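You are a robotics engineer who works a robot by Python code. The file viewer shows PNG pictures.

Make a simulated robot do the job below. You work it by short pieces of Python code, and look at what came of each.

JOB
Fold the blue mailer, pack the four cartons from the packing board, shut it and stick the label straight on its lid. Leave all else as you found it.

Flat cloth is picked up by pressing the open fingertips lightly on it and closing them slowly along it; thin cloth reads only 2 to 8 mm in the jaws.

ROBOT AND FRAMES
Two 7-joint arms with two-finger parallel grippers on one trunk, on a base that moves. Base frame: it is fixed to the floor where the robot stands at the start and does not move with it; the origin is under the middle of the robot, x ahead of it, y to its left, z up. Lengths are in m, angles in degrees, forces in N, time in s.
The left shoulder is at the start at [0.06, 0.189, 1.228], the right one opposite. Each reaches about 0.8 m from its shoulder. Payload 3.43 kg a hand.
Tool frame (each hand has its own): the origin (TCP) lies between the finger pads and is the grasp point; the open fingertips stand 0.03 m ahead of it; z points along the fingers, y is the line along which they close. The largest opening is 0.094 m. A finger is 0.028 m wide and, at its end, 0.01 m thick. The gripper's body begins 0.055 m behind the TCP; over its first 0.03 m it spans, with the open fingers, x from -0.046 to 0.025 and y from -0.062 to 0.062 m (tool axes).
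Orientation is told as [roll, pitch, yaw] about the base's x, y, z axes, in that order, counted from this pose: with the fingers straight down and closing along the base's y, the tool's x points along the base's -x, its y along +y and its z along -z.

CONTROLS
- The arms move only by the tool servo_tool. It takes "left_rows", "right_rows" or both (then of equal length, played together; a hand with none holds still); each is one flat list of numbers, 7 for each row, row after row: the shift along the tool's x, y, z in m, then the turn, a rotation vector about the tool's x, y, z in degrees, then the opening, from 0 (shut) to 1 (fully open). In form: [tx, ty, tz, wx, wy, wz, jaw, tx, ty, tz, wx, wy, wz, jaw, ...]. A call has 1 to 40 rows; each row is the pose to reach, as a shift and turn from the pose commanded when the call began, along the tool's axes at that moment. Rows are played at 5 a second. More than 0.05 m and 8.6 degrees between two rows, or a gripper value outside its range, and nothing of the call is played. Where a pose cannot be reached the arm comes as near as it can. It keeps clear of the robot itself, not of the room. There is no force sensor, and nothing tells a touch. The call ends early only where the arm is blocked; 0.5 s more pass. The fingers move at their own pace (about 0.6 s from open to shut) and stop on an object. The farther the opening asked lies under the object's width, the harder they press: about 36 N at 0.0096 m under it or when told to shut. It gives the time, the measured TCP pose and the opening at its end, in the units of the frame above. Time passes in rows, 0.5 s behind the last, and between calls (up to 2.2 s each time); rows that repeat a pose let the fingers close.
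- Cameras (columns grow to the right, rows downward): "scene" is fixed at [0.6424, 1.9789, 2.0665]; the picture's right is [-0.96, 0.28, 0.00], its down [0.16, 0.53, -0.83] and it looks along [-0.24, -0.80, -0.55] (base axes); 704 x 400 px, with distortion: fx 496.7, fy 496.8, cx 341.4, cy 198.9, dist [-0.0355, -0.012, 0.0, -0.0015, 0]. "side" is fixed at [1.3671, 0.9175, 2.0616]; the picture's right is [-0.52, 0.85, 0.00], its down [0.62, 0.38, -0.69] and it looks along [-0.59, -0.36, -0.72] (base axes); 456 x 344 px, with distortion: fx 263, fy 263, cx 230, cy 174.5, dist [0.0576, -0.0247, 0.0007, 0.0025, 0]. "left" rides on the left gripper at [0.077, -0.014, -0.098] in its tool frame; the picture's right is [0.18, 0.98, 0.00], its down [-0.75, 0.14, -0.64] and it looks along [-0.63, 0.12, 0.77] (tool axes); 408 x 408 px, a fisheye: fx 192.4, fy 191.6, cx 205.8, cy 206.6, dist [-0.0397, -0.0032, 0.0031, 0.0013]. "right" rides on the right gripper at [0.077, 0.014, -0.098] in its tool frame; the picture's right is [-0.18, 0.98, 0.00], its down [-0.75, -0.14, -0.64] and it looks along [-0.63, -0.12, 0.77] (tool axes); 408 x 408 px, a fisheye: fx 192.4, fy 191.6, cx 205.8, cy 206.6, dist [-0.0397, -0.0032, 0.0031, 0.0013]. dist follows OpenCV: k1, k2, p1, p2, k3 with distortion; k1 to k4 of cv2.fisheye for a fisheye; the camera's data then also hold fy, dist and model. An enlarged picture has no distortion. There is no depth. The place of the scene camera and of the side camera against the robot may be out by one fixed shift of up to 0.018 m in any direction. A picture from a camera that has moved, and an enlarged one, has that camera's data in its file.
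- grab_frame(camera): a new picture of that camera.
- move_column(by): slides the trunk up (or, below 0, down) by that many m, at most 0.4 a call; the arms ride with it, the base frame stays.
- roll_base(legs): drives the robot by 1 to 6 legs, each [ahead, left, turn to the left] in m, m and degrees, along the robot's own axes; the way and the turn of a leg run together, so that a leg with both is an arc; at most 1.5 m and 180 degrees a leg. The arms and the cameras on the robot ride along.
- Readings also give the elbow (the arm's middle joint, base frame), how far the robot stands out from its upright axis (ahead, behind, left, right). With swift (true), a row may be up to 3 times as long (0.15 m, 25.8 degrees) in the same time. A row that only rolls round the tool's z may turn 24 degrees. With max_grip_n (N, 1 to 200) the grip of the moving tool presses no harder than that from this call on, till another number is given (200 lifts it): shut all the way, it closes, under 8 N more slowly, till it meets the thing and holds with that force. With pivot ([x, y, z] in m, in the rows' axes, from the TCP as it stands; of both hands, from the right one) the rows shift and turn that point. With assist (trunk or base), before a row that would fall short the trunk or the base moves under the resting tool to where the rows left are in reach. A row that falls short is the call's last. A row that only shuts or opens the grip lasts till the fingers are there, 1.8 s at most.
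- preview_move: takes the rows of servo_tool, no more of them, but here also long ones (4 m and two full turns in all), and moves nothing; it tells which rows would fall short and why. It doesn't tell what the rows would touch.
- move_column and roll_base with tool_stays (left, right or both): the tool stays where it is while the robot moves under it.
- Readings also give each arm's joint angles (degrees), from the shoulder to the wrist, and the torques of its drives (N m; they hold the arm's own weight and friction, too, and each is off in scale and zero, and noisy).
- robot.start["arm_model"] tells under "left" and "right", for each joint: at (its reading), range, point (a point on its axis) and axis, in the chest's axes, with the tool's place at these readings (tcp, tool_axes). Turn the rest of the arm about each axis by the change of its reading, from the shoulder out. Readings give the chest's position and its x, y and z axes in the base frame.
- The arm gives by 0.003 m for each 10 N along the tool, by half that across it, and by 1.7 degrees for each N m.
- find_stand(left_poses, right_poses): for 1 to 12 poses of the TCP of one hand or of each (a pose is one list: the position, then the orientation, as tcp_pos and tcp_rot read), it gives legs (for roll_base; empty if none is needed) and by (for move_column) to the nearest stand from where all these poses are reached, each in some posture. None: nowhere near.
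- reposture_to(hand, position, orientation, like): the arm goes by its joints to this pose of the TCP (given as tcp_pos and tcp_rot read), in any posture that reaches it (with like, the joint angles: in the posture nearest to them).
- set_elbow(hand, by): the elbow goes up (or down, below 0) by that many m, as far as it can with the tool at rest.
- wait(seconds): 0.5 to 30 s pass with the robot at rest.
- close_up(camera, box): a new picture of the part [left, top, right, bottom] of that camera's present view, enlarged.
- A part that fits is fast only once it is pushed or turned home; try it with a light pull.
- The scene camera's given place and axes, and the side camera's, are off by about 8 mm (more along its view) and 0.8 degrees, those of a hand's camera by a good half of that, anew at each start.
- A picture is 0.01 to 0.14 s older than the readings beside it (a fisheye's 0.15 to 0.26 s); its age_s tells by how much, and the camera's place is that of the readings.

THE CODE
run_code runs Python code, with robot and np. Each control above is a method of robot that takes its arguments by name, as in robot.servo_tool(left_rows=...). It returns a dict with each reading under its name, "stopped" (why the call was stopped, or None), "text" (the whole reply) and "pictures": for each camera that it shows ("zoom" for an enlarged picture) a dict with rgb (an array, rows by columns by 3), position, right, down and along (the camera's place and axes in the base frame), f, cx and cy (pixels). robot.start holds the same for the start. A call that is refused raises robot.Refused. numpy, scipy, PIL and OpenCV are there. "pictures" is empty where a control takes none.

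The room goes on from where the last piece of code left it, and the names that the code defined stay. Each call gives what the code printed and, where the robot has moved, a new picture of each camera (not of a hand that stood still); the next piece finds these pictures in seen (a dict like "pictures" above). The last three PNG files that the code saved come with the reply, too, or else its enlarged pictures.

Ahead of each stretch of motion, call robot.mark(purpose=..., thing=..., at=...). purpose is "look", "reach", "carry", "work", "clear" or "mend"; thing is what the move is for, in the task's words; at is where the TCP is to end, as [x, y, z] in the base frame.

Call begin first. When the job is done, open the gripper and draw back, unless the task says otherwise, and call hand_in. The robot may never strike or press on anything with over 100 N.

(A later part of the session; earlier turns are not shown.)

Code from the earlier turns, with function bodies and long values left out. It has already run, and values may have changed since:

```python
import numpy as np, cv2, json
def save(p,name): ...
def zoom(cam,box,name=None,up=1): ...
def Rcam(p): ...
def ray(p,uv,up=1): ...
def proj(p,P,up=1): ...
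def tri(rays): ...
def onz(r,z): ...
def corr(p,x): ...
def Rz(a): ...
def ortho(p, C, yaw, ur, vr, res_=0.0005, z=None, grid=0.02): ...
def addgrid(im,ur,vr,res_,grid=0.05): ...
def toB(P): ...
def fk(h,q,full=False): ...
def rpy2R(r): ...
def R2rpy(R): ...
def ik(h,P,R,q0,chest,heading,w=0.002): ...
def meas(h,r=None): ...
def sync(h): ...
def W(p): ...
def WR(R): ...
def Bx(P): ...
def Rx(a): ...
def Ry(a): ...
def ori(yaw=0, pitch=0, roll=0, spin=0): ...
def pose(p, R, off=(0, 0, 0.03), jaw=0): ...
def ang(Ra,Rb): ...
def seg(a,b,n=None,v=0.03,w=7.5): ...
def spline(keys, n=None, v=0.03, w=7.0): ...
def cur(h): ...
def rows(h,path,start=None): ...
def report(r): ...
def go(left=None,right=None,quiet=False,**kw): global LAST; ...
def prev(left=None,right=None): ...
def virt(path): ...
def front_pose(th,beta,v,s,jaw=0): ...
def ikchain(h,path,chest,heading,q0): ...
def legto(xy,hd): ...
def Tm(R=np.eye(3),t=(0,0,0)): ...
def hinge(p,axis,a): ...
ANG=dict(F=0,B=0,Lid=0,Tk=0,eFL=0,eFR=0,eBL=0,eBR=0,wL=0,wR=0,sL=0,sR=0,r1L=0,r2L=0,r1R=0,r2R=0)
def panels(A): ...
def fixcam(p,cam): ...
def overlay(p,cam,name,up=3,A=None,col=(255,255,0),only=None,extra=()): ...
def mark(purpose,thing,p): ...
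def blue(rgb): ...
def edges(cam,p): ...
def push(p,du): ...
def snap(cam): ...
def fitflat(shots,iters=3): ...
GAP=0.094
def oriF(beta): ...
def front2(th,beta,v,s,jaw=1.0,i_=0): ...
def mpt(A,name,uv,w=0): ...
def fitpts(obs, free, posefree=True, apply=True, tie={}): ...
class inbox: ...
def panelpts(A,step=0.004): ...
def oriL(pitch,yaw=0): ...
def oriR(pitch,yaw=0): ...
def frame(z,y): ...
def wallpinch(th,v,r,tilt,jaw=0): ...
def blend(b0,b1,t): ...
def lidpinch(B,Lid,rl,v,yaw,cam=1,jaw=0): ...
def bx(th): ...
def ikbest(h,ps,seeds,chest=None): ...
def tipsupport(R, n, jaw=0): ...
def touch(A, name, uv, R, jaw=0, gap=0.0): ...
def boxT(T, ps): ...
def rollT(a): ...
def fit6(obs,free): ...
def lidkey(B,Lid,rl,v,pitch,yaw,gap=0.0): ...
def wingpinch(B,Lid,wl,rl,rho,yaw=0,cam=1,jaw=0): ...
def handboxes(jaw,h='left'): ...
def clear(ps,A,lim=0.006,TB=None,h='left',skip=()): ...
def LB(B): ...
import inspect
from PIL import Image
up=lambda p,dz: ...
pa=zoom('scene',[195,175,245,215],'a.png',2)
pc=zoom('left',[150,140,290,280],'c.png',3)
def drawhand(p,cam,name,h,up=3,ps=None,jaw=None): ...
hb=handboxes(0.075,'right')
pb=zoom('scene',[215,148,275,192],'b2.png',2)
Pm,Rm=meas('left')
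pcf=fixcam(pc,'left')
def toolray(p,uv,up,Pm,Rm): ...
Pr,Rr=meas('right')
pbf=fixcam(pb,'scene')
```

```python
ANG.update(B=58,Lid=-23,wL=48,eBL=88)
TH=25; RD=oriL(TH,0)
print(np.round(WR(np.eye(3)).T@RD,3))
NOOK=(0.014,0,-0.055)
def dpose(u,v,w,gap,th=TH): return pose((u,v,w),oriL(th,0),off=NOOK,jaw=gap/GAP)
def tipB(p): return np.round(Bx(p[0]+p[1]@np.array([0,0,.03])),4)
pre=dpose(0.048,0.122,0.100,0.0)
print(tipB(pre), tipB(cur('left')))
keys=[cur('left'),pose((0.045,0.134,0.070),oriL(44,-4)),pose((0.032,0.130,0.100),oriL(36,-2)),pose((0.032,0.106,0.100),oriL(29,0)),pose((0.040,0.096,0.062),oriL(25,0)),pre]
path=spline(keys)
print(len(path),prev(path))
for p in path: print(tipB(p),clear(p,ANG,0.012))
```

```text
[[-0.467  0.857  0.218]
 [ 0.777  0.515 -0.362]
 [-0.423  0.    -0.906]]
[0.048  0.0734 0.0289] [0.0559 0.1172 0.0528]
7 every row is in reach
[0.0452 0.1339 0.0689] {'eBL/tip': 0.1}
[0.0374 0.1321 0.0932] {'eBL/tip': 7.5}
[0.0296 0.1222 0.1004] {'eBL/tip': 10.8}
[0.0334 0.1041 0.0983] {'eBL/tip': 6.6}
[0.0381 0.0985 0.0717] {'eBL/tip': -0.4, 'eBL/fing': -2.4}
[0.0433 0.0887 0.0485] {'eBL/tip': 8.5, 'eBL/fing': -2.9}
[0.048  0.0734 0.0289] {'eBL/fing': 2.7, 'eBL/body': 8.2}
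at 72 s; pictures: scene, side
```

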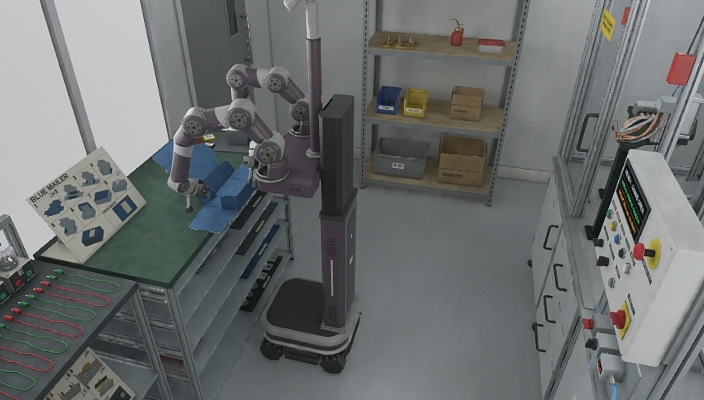

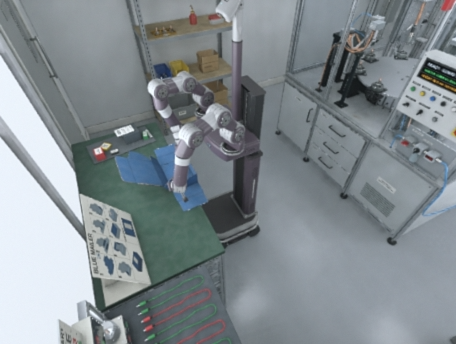

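```python
keys=[cur('left'),pose((0.045,0.138,0.072),oriL(44,-4)),pose((0.032,0.130,0.101),oriL(36,-2)),pose((0.030,0.098,0.100),oriL(29,0)),pose((0.038,0.083,0.064),oriL(25,0)),pre]
path=spline(keys,n=8)
for p in path: print(tipB(p),clear(p,ANG,0.008))
mark('reach','left ears of the mailer',pre)
r=go(path)
p1=zoom('scene',[160,130,280,225],'a.png',2)
p2=zoom('side',[115,120,215,205],'b.png',3)
pL=zoom('left',[70,60,350,300],'c.png',3)
overlay(p1,'scene','a.png',2,ANG); overlay(p2,'side','b.png',3,ANG); overlay(pL,'left','c.png',3,ANG)
```

```text
[0.0461 0.136  0.0665] {'eBL/tip': 1.9}
[0.0418 0.1366 0.0857] {'eBL/tip': 5.0}
[0.0318 0.1298 0.101 ] {}
[0.0282 0.1085 0.1005] {}
[0.0322 0.0932 0.0957] {}
[0.0366 0.0851 0.0714] {}
[0.0416 0.0783 0.0499] {'eBL/fing': 7.1}
[0.048  0.0734 0.0289] {'eBL/fing': 2.7}
left tip(B) [0.0479 0.0755 0.0284] err mm [-0.1  2.2 -0.5] deg 0.2 gap 0.0002 q [-1.6, 24.1, 56.8, 85.1, -115.4, -28.0, 31.1] tq [0.57, -10.4, -6.81, -1.28, 0.21, -0.43, -0.25]
right tip(B) [-0.079  -0.0296  0.027 ] err mm [ 1.2 -1.1  0.7] deg 0.4 gap 0.0069 q [-9.9, 40.2, 34.0, 125.6, -55.9, -40.4, -31.0] tq [0.11, -9.51, -4.29, 1.14, -0.17, -0.57, -0.02]
t 74.6 stopped None chest [0.2908, 0.2331, 1.2236] [0.2876, 0.2308, -32.0]
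at 75 s; pictures: scene, left, side, a.png, b.png, c.png
```

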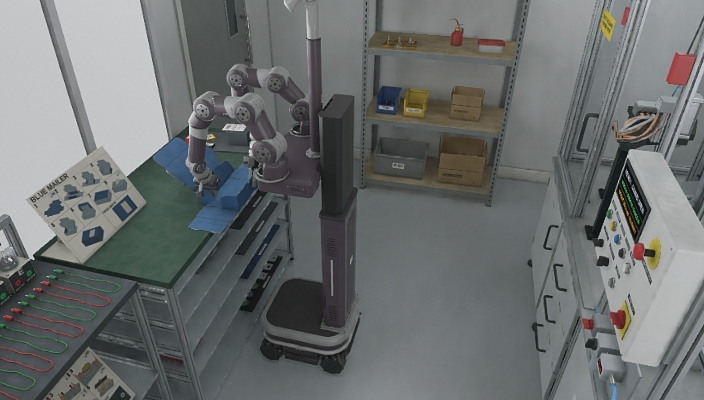

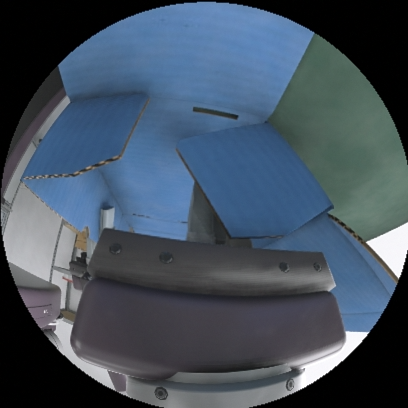

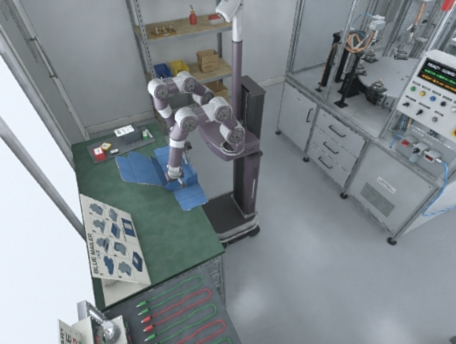

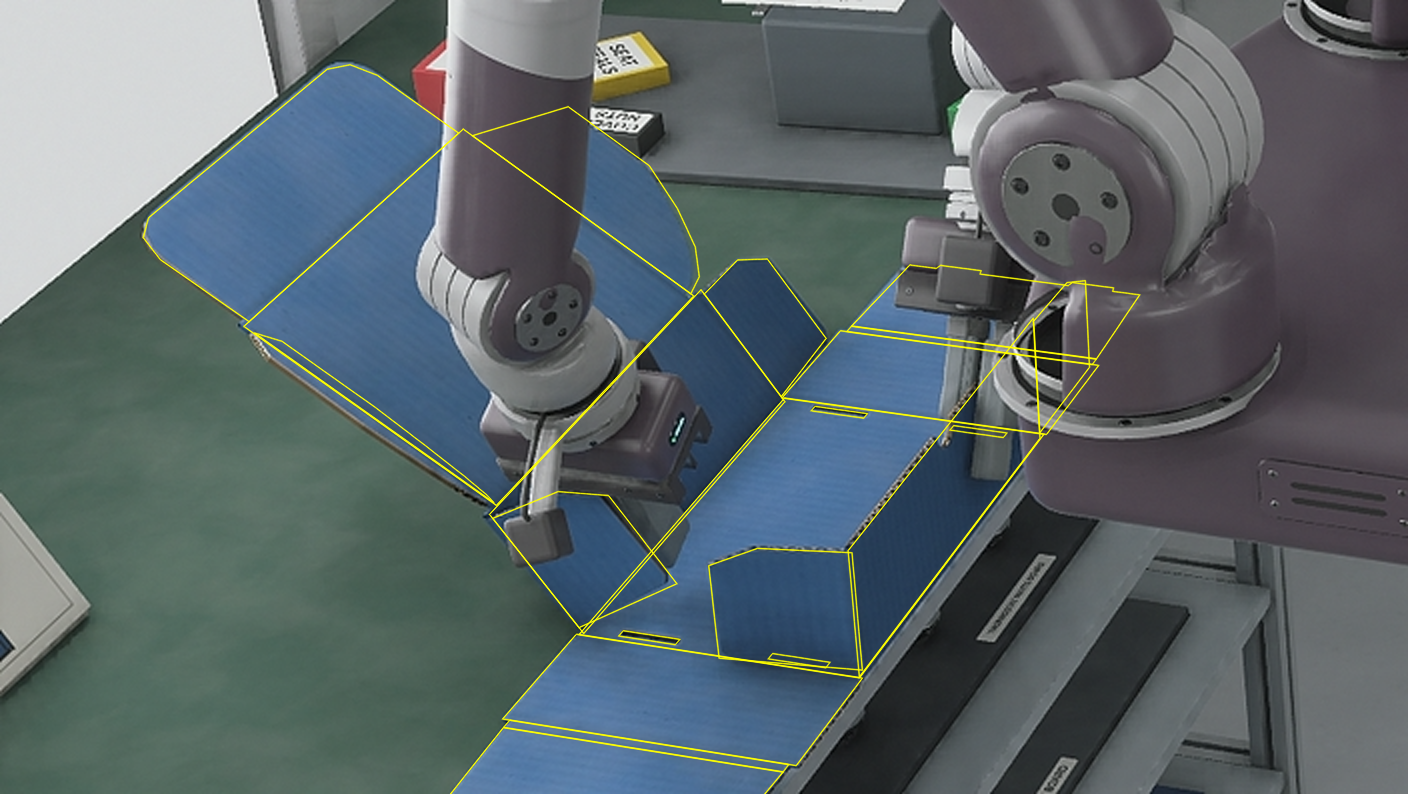

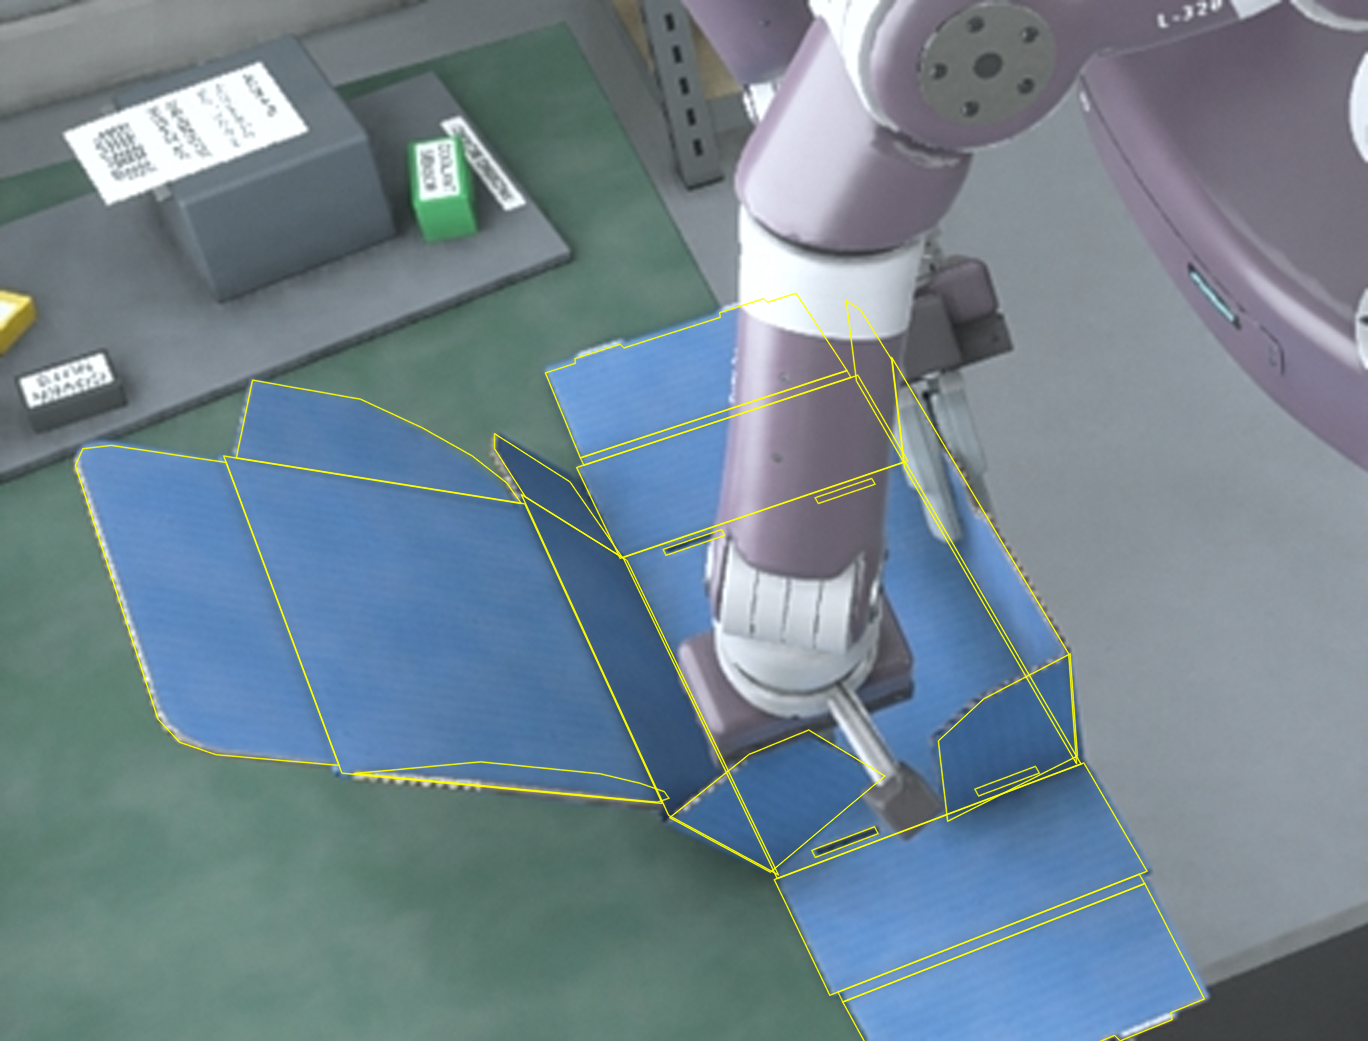

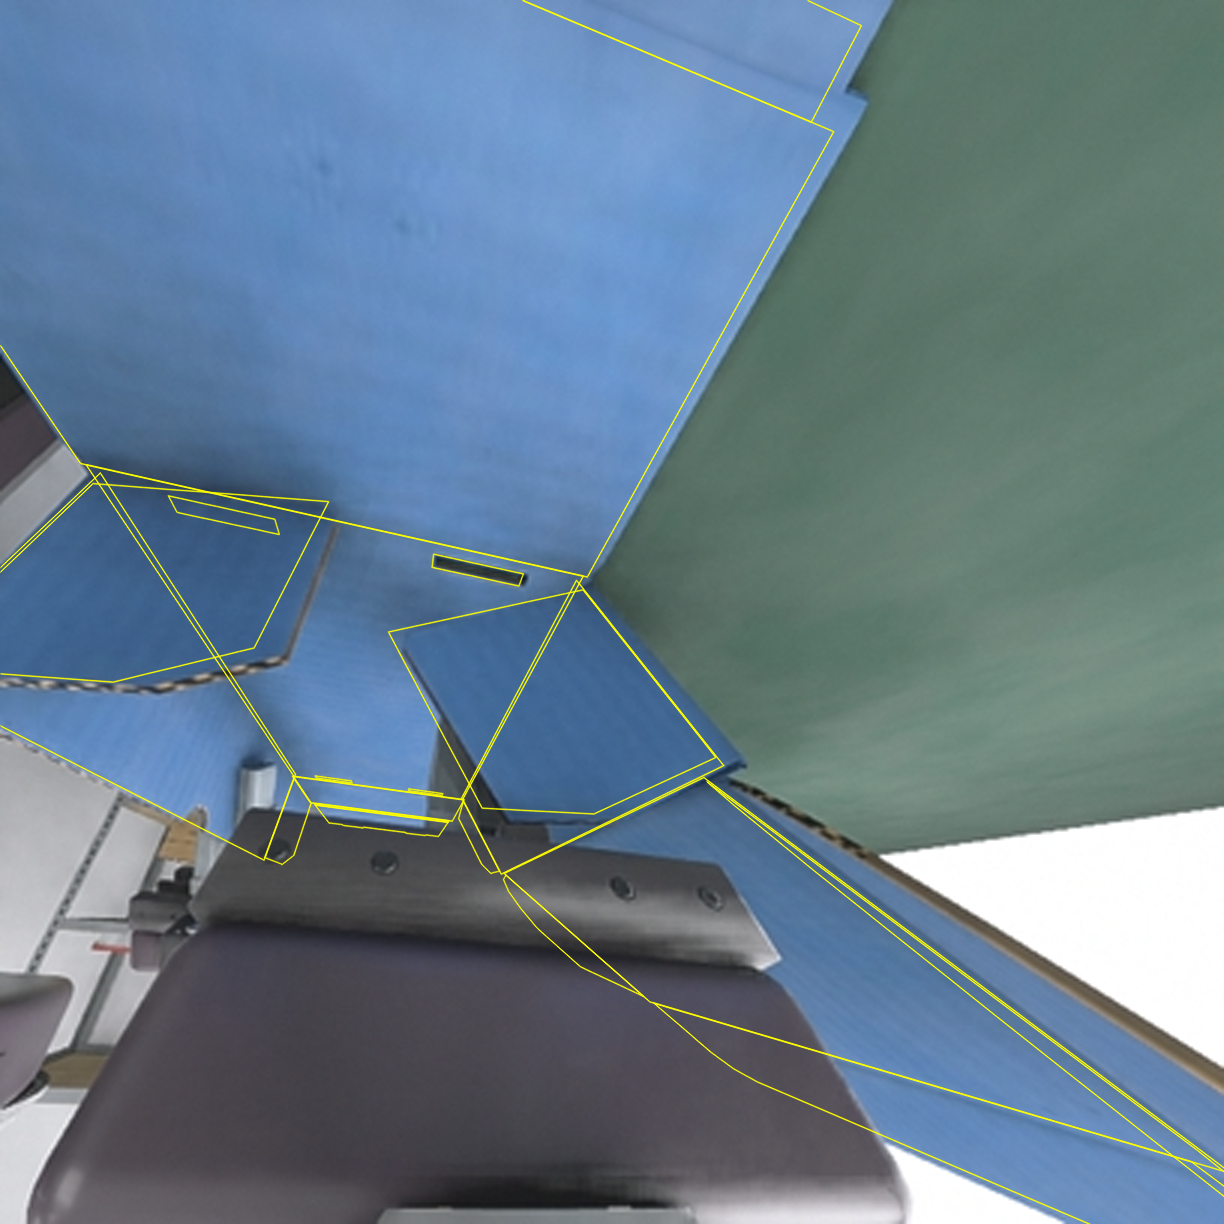

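```python
paf=fixcam(pa,'scene'); pLf=fixcam(pL,'left'); p1f=fixcam(p1,'scene'); p2f=fixcam(p2,'side')
def T3(*obs):
    r=tri([ray(p,uv,u) for p,uv,u in obs]); return r
for nm,obs in (('F upper',[(paf,(815,408),2),(pLf,(152,690),3)]),('F lower',[(paf,(712,447),2),(pLf,(288,660),3)]),('F bottom',[(paf,(742,655),2),(pLf,(337,530),3)]),('F hinge top',[(paf,(1035,412),2),(p2f,(1068,657),3)])):
    r=T3(*obs); 
    print(nm,np.round(Bx(r[0] if isinstance(r,tuple) else r),4),r[1:] if isinstance(r,tuple) else '')
pL2=zoom('left',[120,90,340,260],'c.png',3)
pa2=zoom('scene',[195,175,245,215],'a.png',2)
p22=zoom('side',[165,165,205,195],'b.png',3)
```

```text
F upper [-0.0298  0.1234  0.0721] ([np.float64(0.0006218075887480968), np.float64(0.0006218075887479839)],)
F lower [-0.0042  0.1237  0.058 ] ([np.float64(0.00037474261959484614), np.float64(0.0003747426195949683)],)
F bottom [-0.0039  0.1238  0.0049] ([np.float64(0.0009048118115117026), np.float64(0.0009048118115117421)],)
F hinge top [-0.0798  0.1222  0.077 ] ([np.float64(0.0006437410997719527), np.float64(0.0006437410997717706)],)
at 75 s; pictures: c.png, a.png, b.png
```

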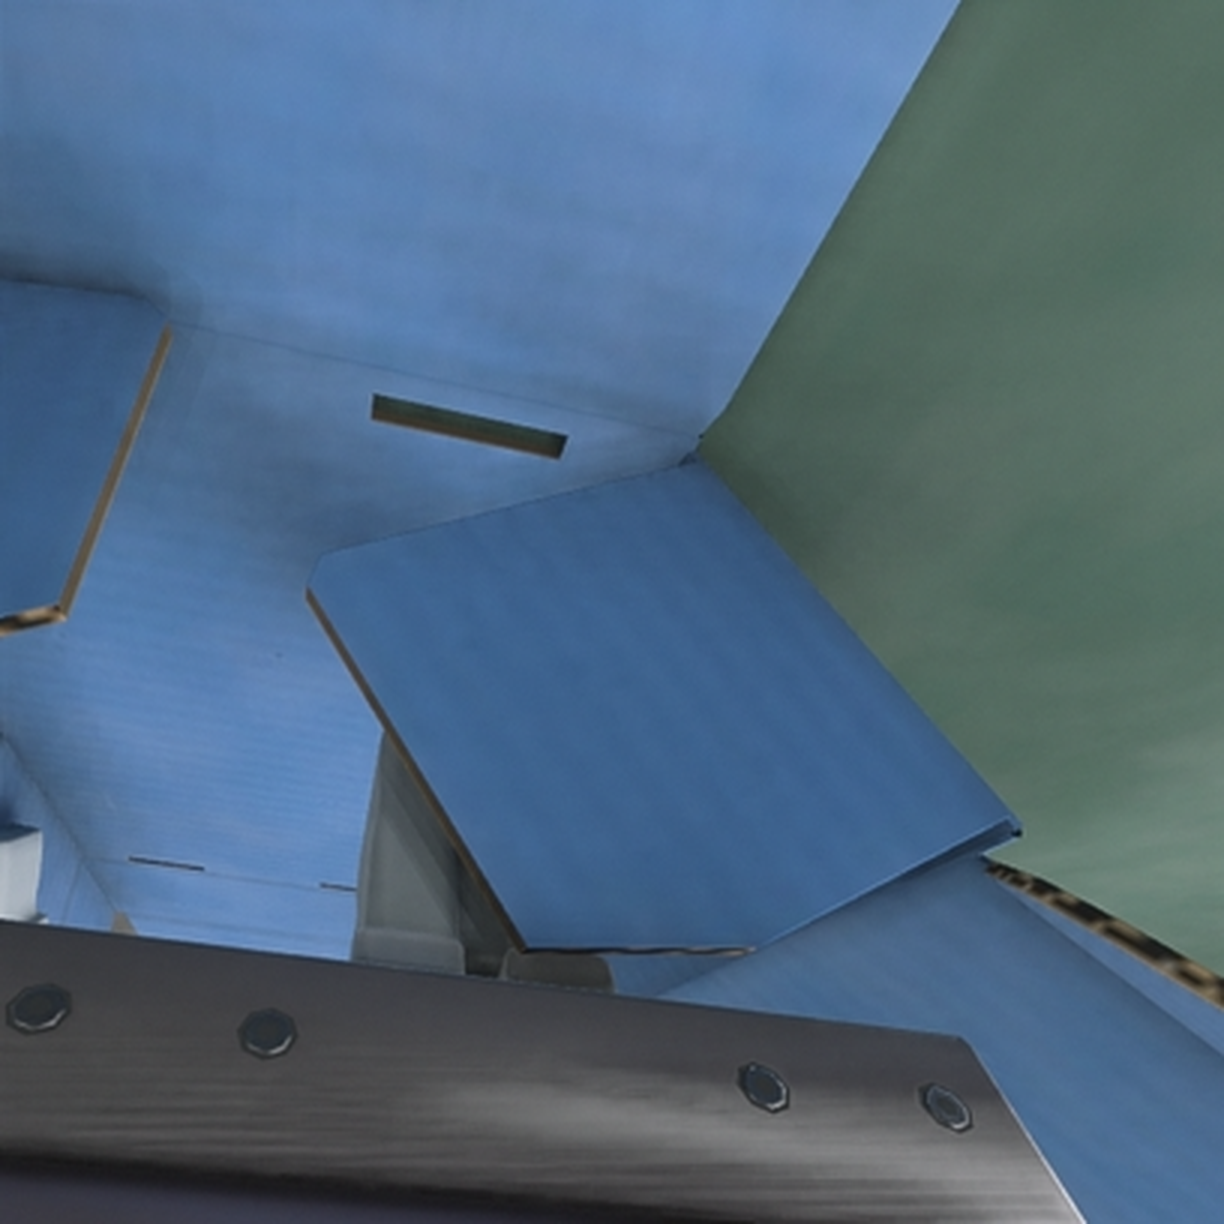

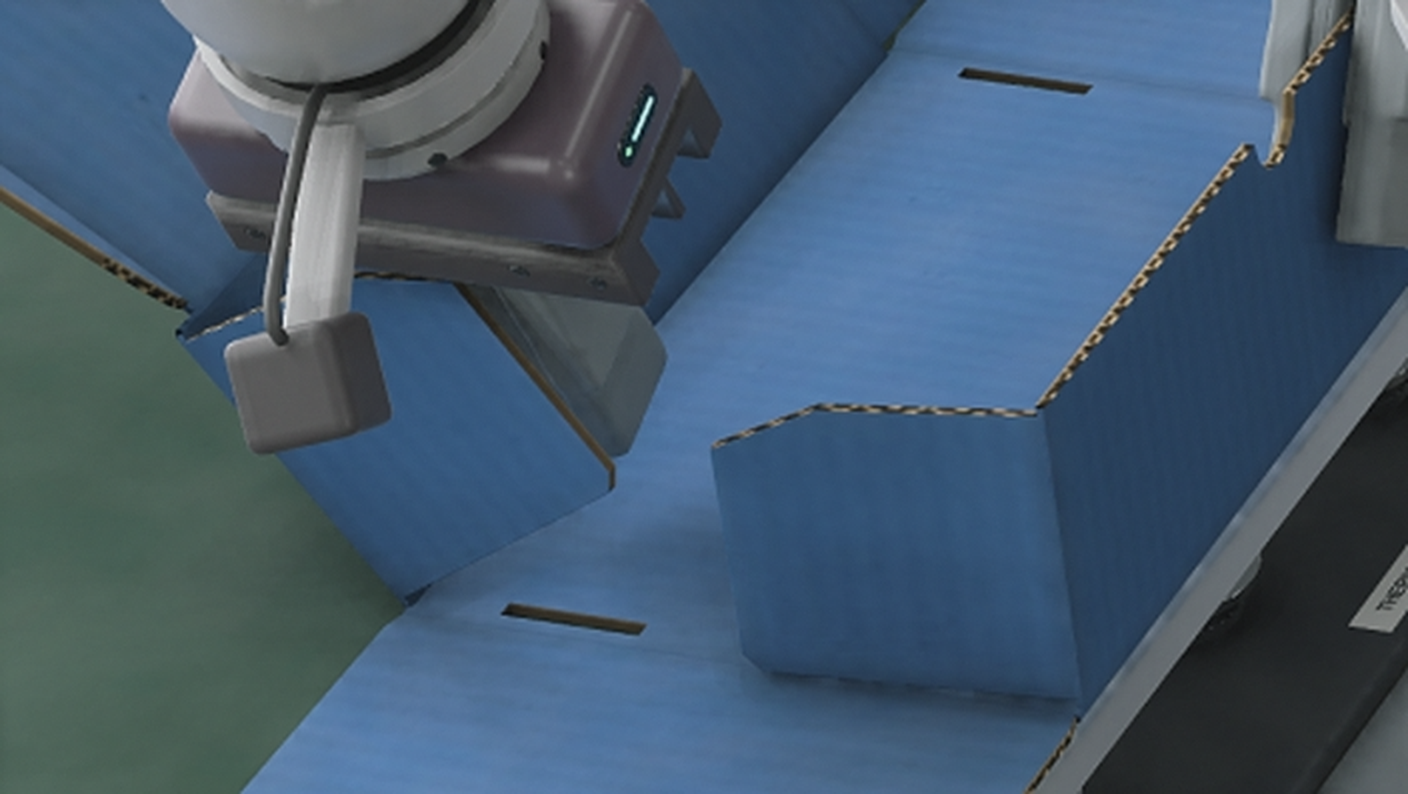

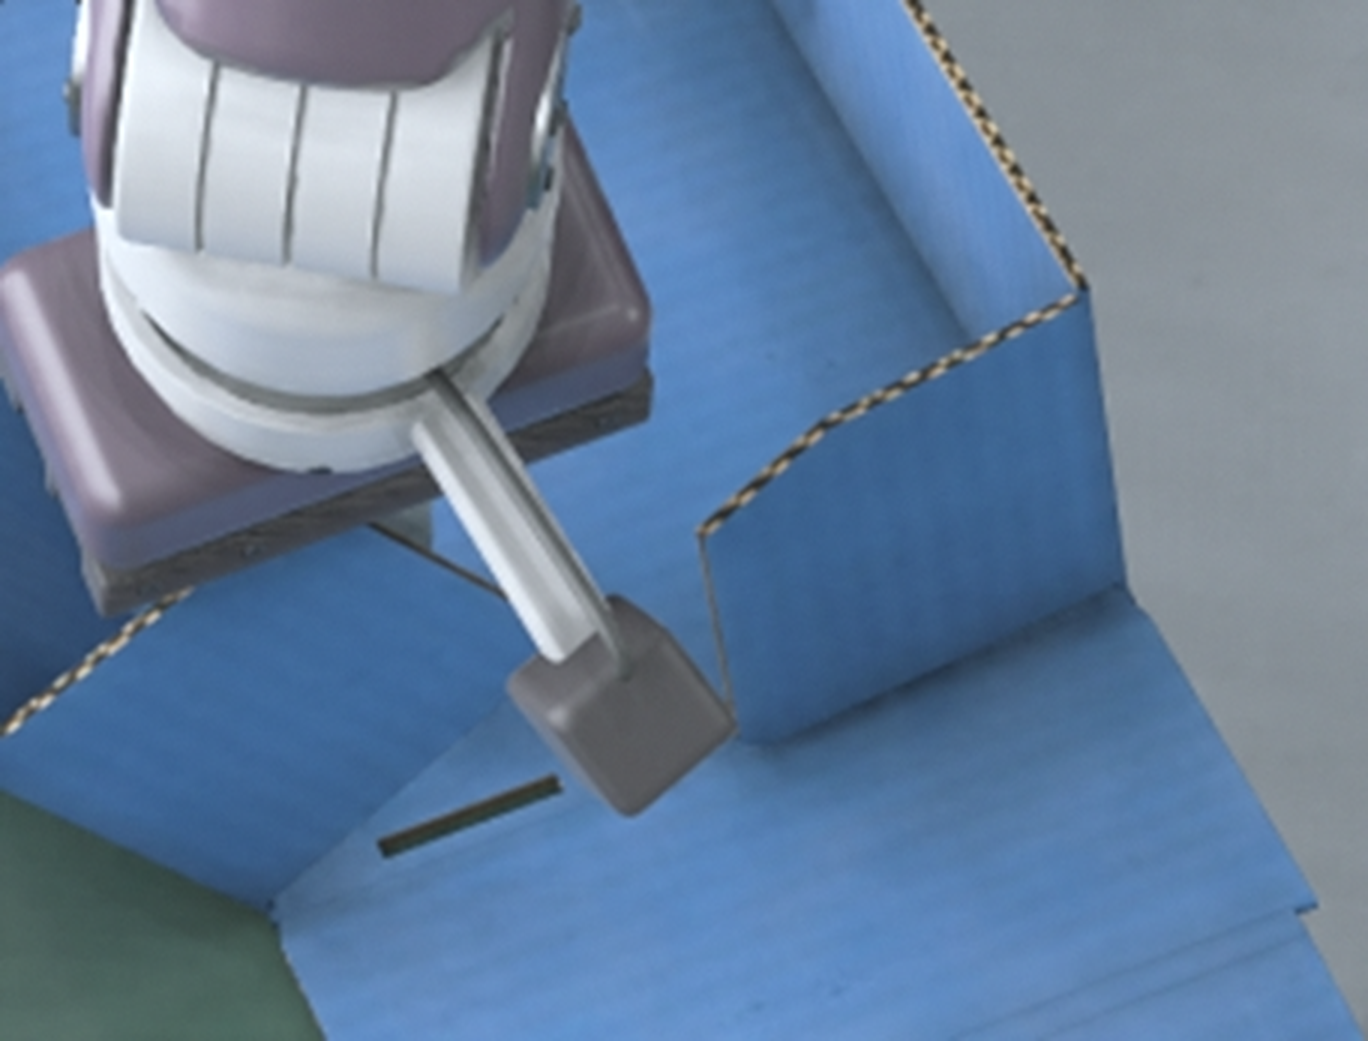

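```python
pa2f=fixcam(pa2,'scene'); pL2f=fixcam(pL2,'left'); p22f=fixcam(p22,'side')
for nm,obs in (('F upper',[(pa2f,(818,407),2),(p22f,(820,431),3)]),('F lower',[(pa2f,(714,446),2),(p22f,(703,531),3)]),('F lower L',[(pL2f,(62,612),3),(p22f,(703,531),3)]),('F bottom',[(pa2f,(742,655),2),(p22f,(732,728),3)]),('F hinge top',[(pa2f,(1037,412),2),(p22f,(1080,295),3)]),
   ('B hinge top',[(pa2f,(186,337),2),(pL2f,(1013,822),3)]),('B low free',[(pa2f,(612,467),2),(pL2f,(310,590),3)]),('slot a',[(pa2f,(640,635),2),(p22f,(562,790),3)]),('slot b',[(pa2f,(502,616),2),(p22f,(385,858),3)]),('slot aL',[(pL2f,(374,395),3),(p22f,(562,790),3)])):
    r=T3(*obs); print(nm,np.round(Bx(r[0]),4),np.round(r[1],4))
for nm,uv in (('slot a',(374,395)),('slot b',(568,436)),('slot c',(372,418)),('slot d',(560,459)),('corner',(703,436))):
    print(nm,np.round(Bx(onz(ray(pL2f,uv,3),0.8638)),4))
# back ear corners on planes of v
for nm,uv in (('B lower chamfer',(525,950)),('B upper chamfer',(757,950)),('B low free',(310,590)),('hinge top',(1013,822))):
    o,d=ray(pL2f,uv,3); o2=Bx(o); d2=Bx(o+d)-o2
    print(nm,[np.round(o2+d2*(v-o2[1])/d2[1],4).tolist() for v in (0.120,0.123,0.126)])
```

```text
F upper [-0.0305  0.1242  0.0717] [0.0005 0.0005]
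F lower [-0.0069  0.1274  0.0607] [0.0001 0.0001]
F lower L [-0.0074  0.1206  0.0549] [0.0014 0.0014]
F bottom [-0.0056  0.1262  0.0073] [0.0013 0.0013]
F hinge top [-0.0799  0.1208  0.0768] [0. 0.]
B hinge top [0.1131 0.1307 0.0707] [0.0003 0.0003]
B low free [0.0231 0.1198 0.0452] [0.0003 0.0003]
slot a [0.0238 0.1188 0.0011] [0.0001 0.0001]
slot b [0.0562 0.1193 0.0012] [0.0001 0.0001]
slot aL [0.0268 0.1292 0.0144] [0.0012 0.0012]
slot a [0.0271 0.1179 0.    ]
slot b [0.0604 0.1182 0.    ]
slot c [0.0272 0.1137 0.    ]
slot d [0.0606 0.1137 0.    ]
corner [0.0822 0.1234 0.    ]
B lower chamfer [[0.0548, 0.12, 0.0914], [0.0539, 0.123, 0.0923], [0.053, 0.126, 0.0933]]
B upper chamfer [[0.0839, 0.12, 0.0876], [0.0819, 0.123, 0.0887], [0.0799, 0.126, 0.0897]]
B low free [[0.0232, 0.12, 0.045], [0.0235, 0.123, 0.0477], [0.0238, 0.126, 0.0504]]
hinge top [[0.126, 0.12, 0.0633], [0.1224, 0.123, 0.0653], [0.1189, 0.126, 0.0673]]
at 75 s; pictures: none, as the robot has not moved
```

```python
TH=24.5
NV=0.1245
tab=[(0.050,0.0945,0.0),(0.041,0.0900,0.010),(0.030,0.0880,0.025),(0.021,0.0858,0.036),(0.012,0.0830,0.045),(0.005,0.0795,0.050),(0.002,0.0765,0.050)]
path=[dpose(u,NV-0.001*(i==0),w,g,TH) for i,(u,w,g) in enumerate(tab)]
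def pressv(p,F):
    R=p[1]; f=np.array([0,0,-F]); fl=R.T@f
    return (p[0]+R@(fl*np.array([0.00015,0.00015,0.0003])),R,p[2])
DH0=path[-1]
path+= [pressv(DH0,12),pressv(DH0,22)]
print(prev(path)); print(tipB(DH0),tipB(path[-1]))
mark('work','back wall of the mailer, by its ear',path[-1])
r=go(path)
p1=zoom('scene',[160,130,280,225],'a.png',2)
p2=zoom('side',[115,120,215,205],'b.png',3)
pL=zoom('left',[70,60,350,300],'c.png',3)
```

```text
every row is in reach
[0.002  0.0765 0.005 ] [ 0.002   0.0753 -0.0011]
left tip(B) [0.0024 0.0766 0.0046] err mm [0.1 1.1 5.8] deg 0.9 gap 0.0501 q [-2.5, 17.1, 70.9, 84.2, -101.9, -24.4, 17.0] tq [-0.29, -4.43, -3.64, -0.16, 0.35, 0.61, -0.21]
right tip(B) [-0.0801 -0.0291  0.0263] err mm [ 0.1 -0.6 -0. ] deg 0.5 gap 0.0069 q [-9.9, 40.3, 34.0, 125.3, -55.8, -40.4, -31.1] tq [-0.13, -9.32, -3.81, 1.98, -0.45, -0.37, 0.13]
t 76.6 stopped None chest [0.2883, 0.2327, 1.2243] [0.2876, 0.2308, -32.0]
at 77 s; pictures: scene, left, side, a.png, b.png, c.png
```

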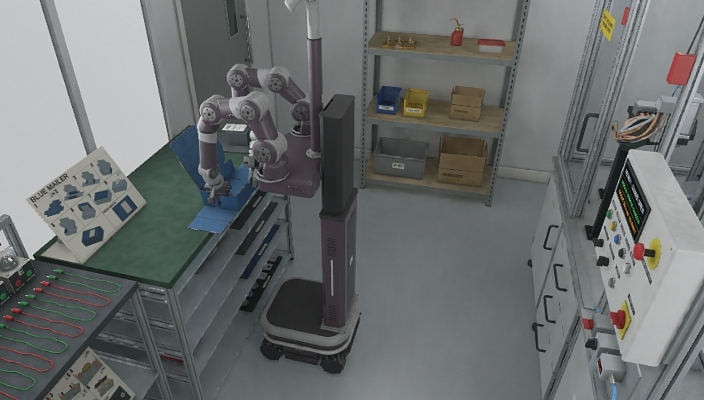

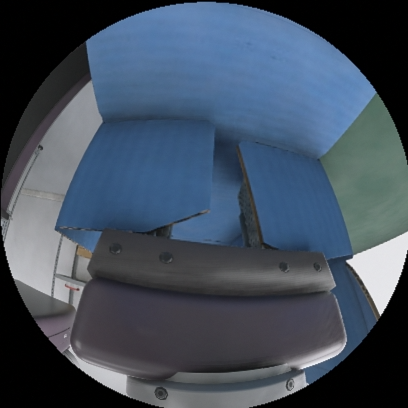

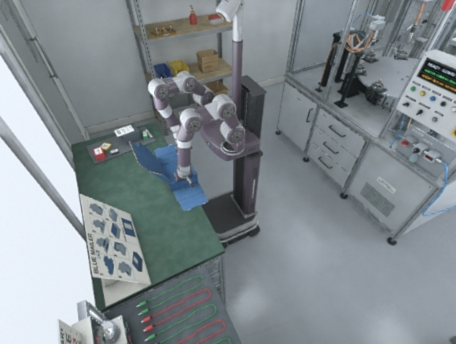

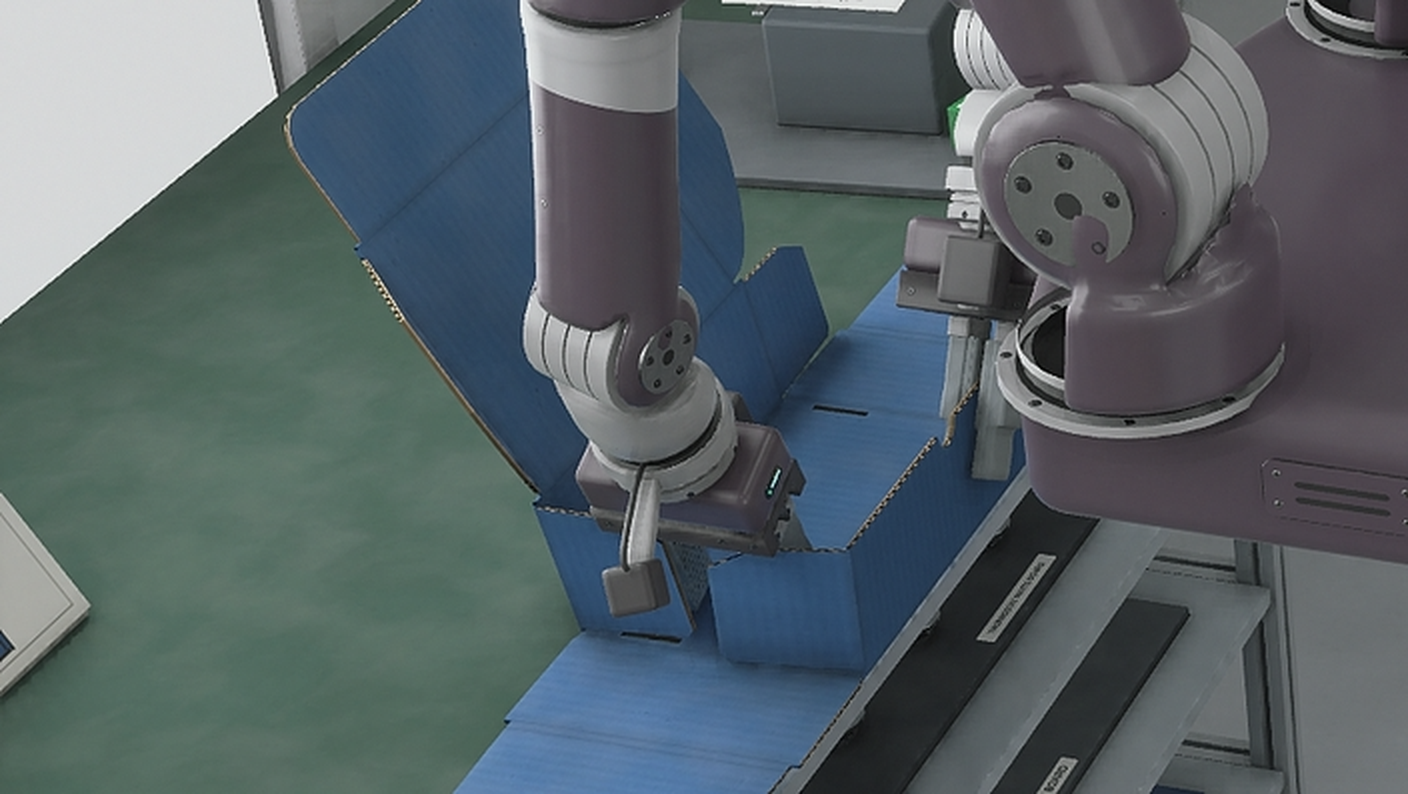

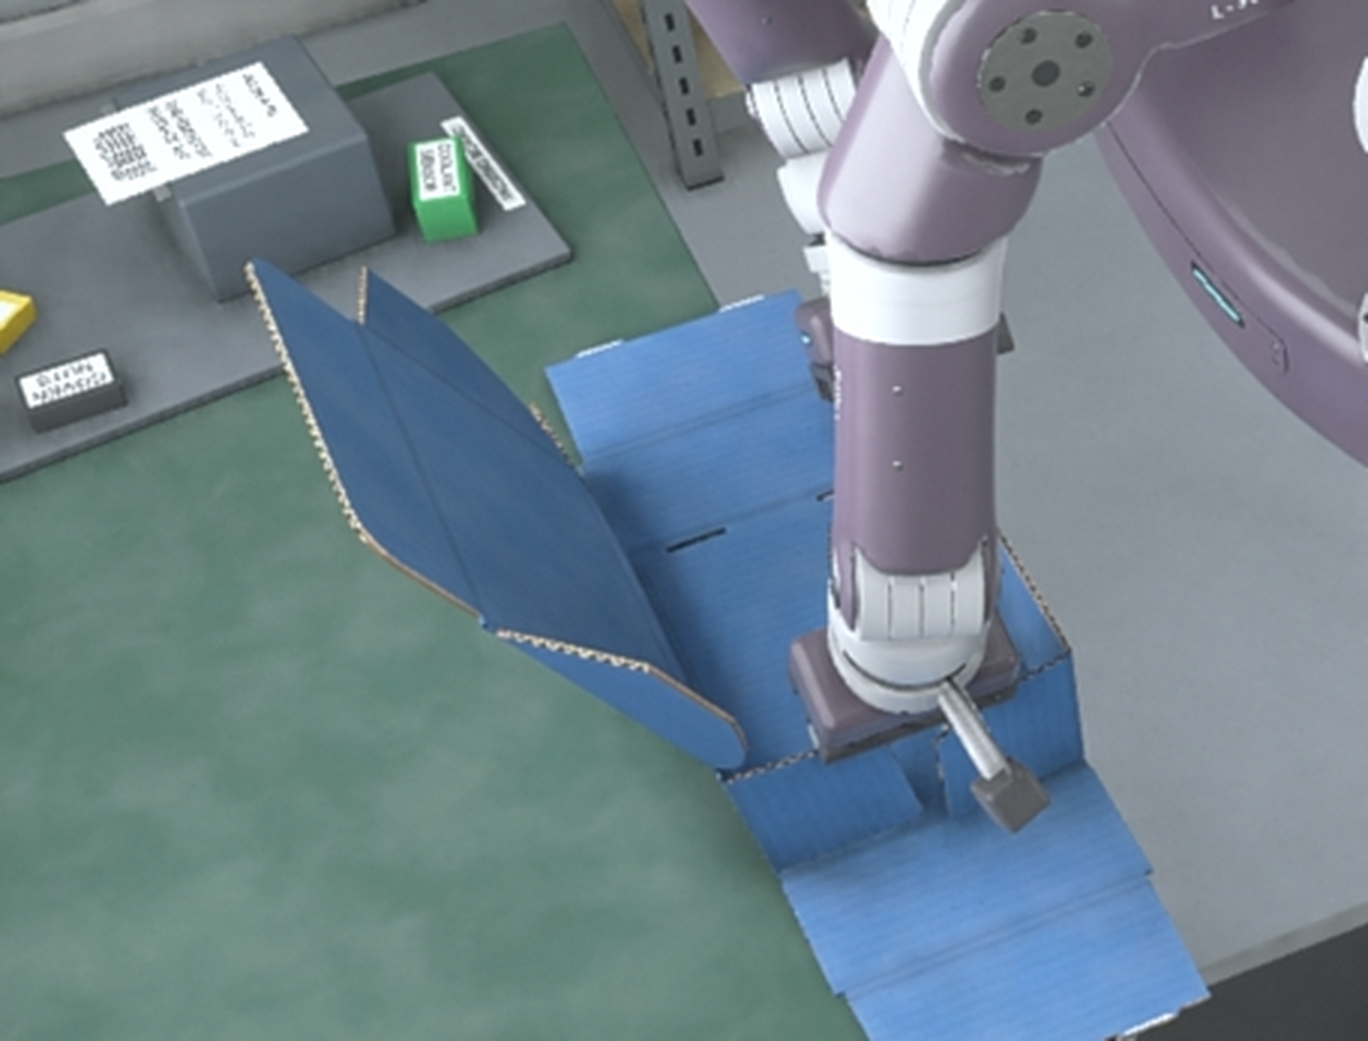

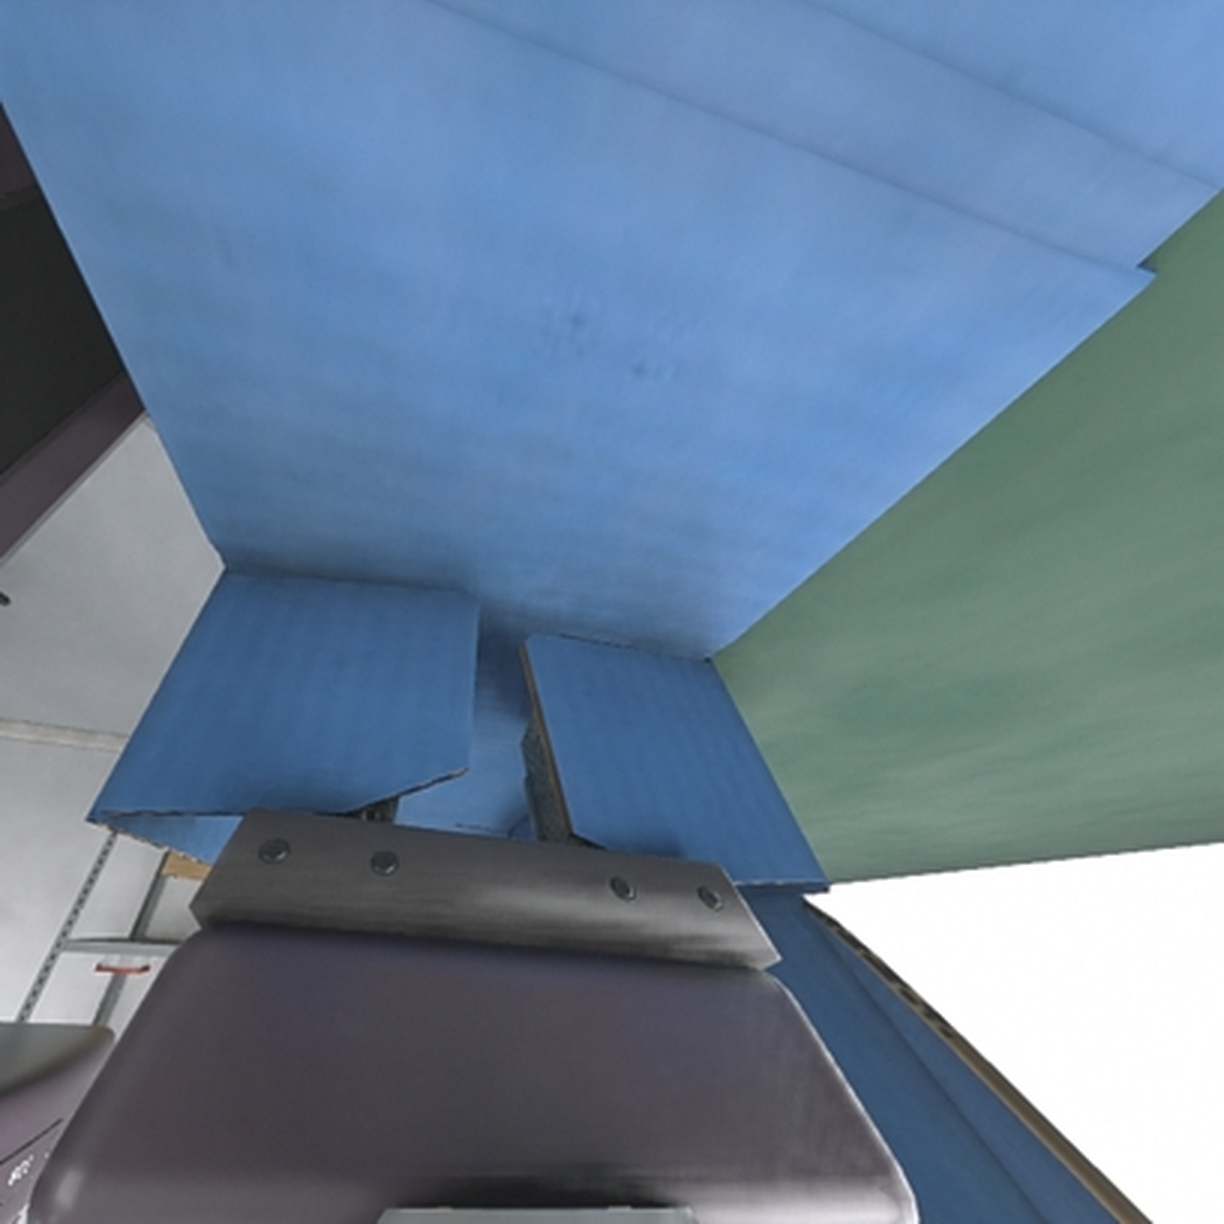

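```python
Pm,Rm=meas('left'); Rb=WR(np.eye(3)).T@Rm
print(np.round(Rb,3), 'pitch',np.degrees(np.arctan2(-Rb[1,2],-Rb[2,2])),'roll',np.degrees(np.arcsin(Rb[2,1])))
for nm,o in (('nook',(0.014,0,-0.055)),('rail edge b',(0.0204,0.04,-0.055)),('rail edge f',(0.0204,-0.04,-0.055))): print(nm,np.round(Bx(Pm+Rm@np.array(o)),4))
obs=[(p1,'scene',2,[('B',(0.157,0.12),(536,503)),('B',(0.157,-0.12),(743,280)),('Lid',(0.310,0.112),(357,246))]),
     (p2,'side',3,[('B',(0.157,0.12),(722,776)),('Lid',(0.310,0.112),(484,626)),('Lid',(0.310,-0.112),(356,320))])]
print(fitpts(obs,['B','Lid'],posefree=False))
print(ANG)
pa2=zoom('scene',[195,175,245,215],'a.png',2)
p22=zoom('side',[165,165,205,195],'b.png',3)
pL2=zoom('left',[170,150,350,290],'c.png',3)
```

```text
[[ 0.005  1.     0.012]
 [ 0.914  0.001 -0.407]
 [-0.407  0.013 -0.913]] pitch 24.003469362752398 roll 0.7308324373335142
nook [0.0015 0.124  0.0765]
rail edge b [0.0415 0.1298 0.0745]
rail edge f [-0.0385  0.1298  0.0734]
pose [  0.5805   0.056  -31.0063] {'B': np.float64(79.7), 'Lid': np.float64(-20.2)} res mm [-0.4  0.7  0.5 -0.3  0.3  2.   0.1  1.6  0.8  0.1 -1.3 -0.5]
None
{'F': np.float64(87.22269663487647), 'B': np.float64(79.69120617169541), 'Lid': np.float64(-20.231686596759168), 'Tk': np.float64(-0.6518906370298686), 'eFL': np.float64(79.98600695716368), 'eFR': 0, 'eBL': 88, 'eBR': np.float64(-6.494799834662628), 'wL': 48, 'wR': np.float64(-0.000268788030357394), 'sL': 0, 'sR': 0, 'r1L': 0, 'r2L': 0, 'r1R': 0, 'r2R': 0}
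at 77 s; pictures: a.png, b.png, c.png
```

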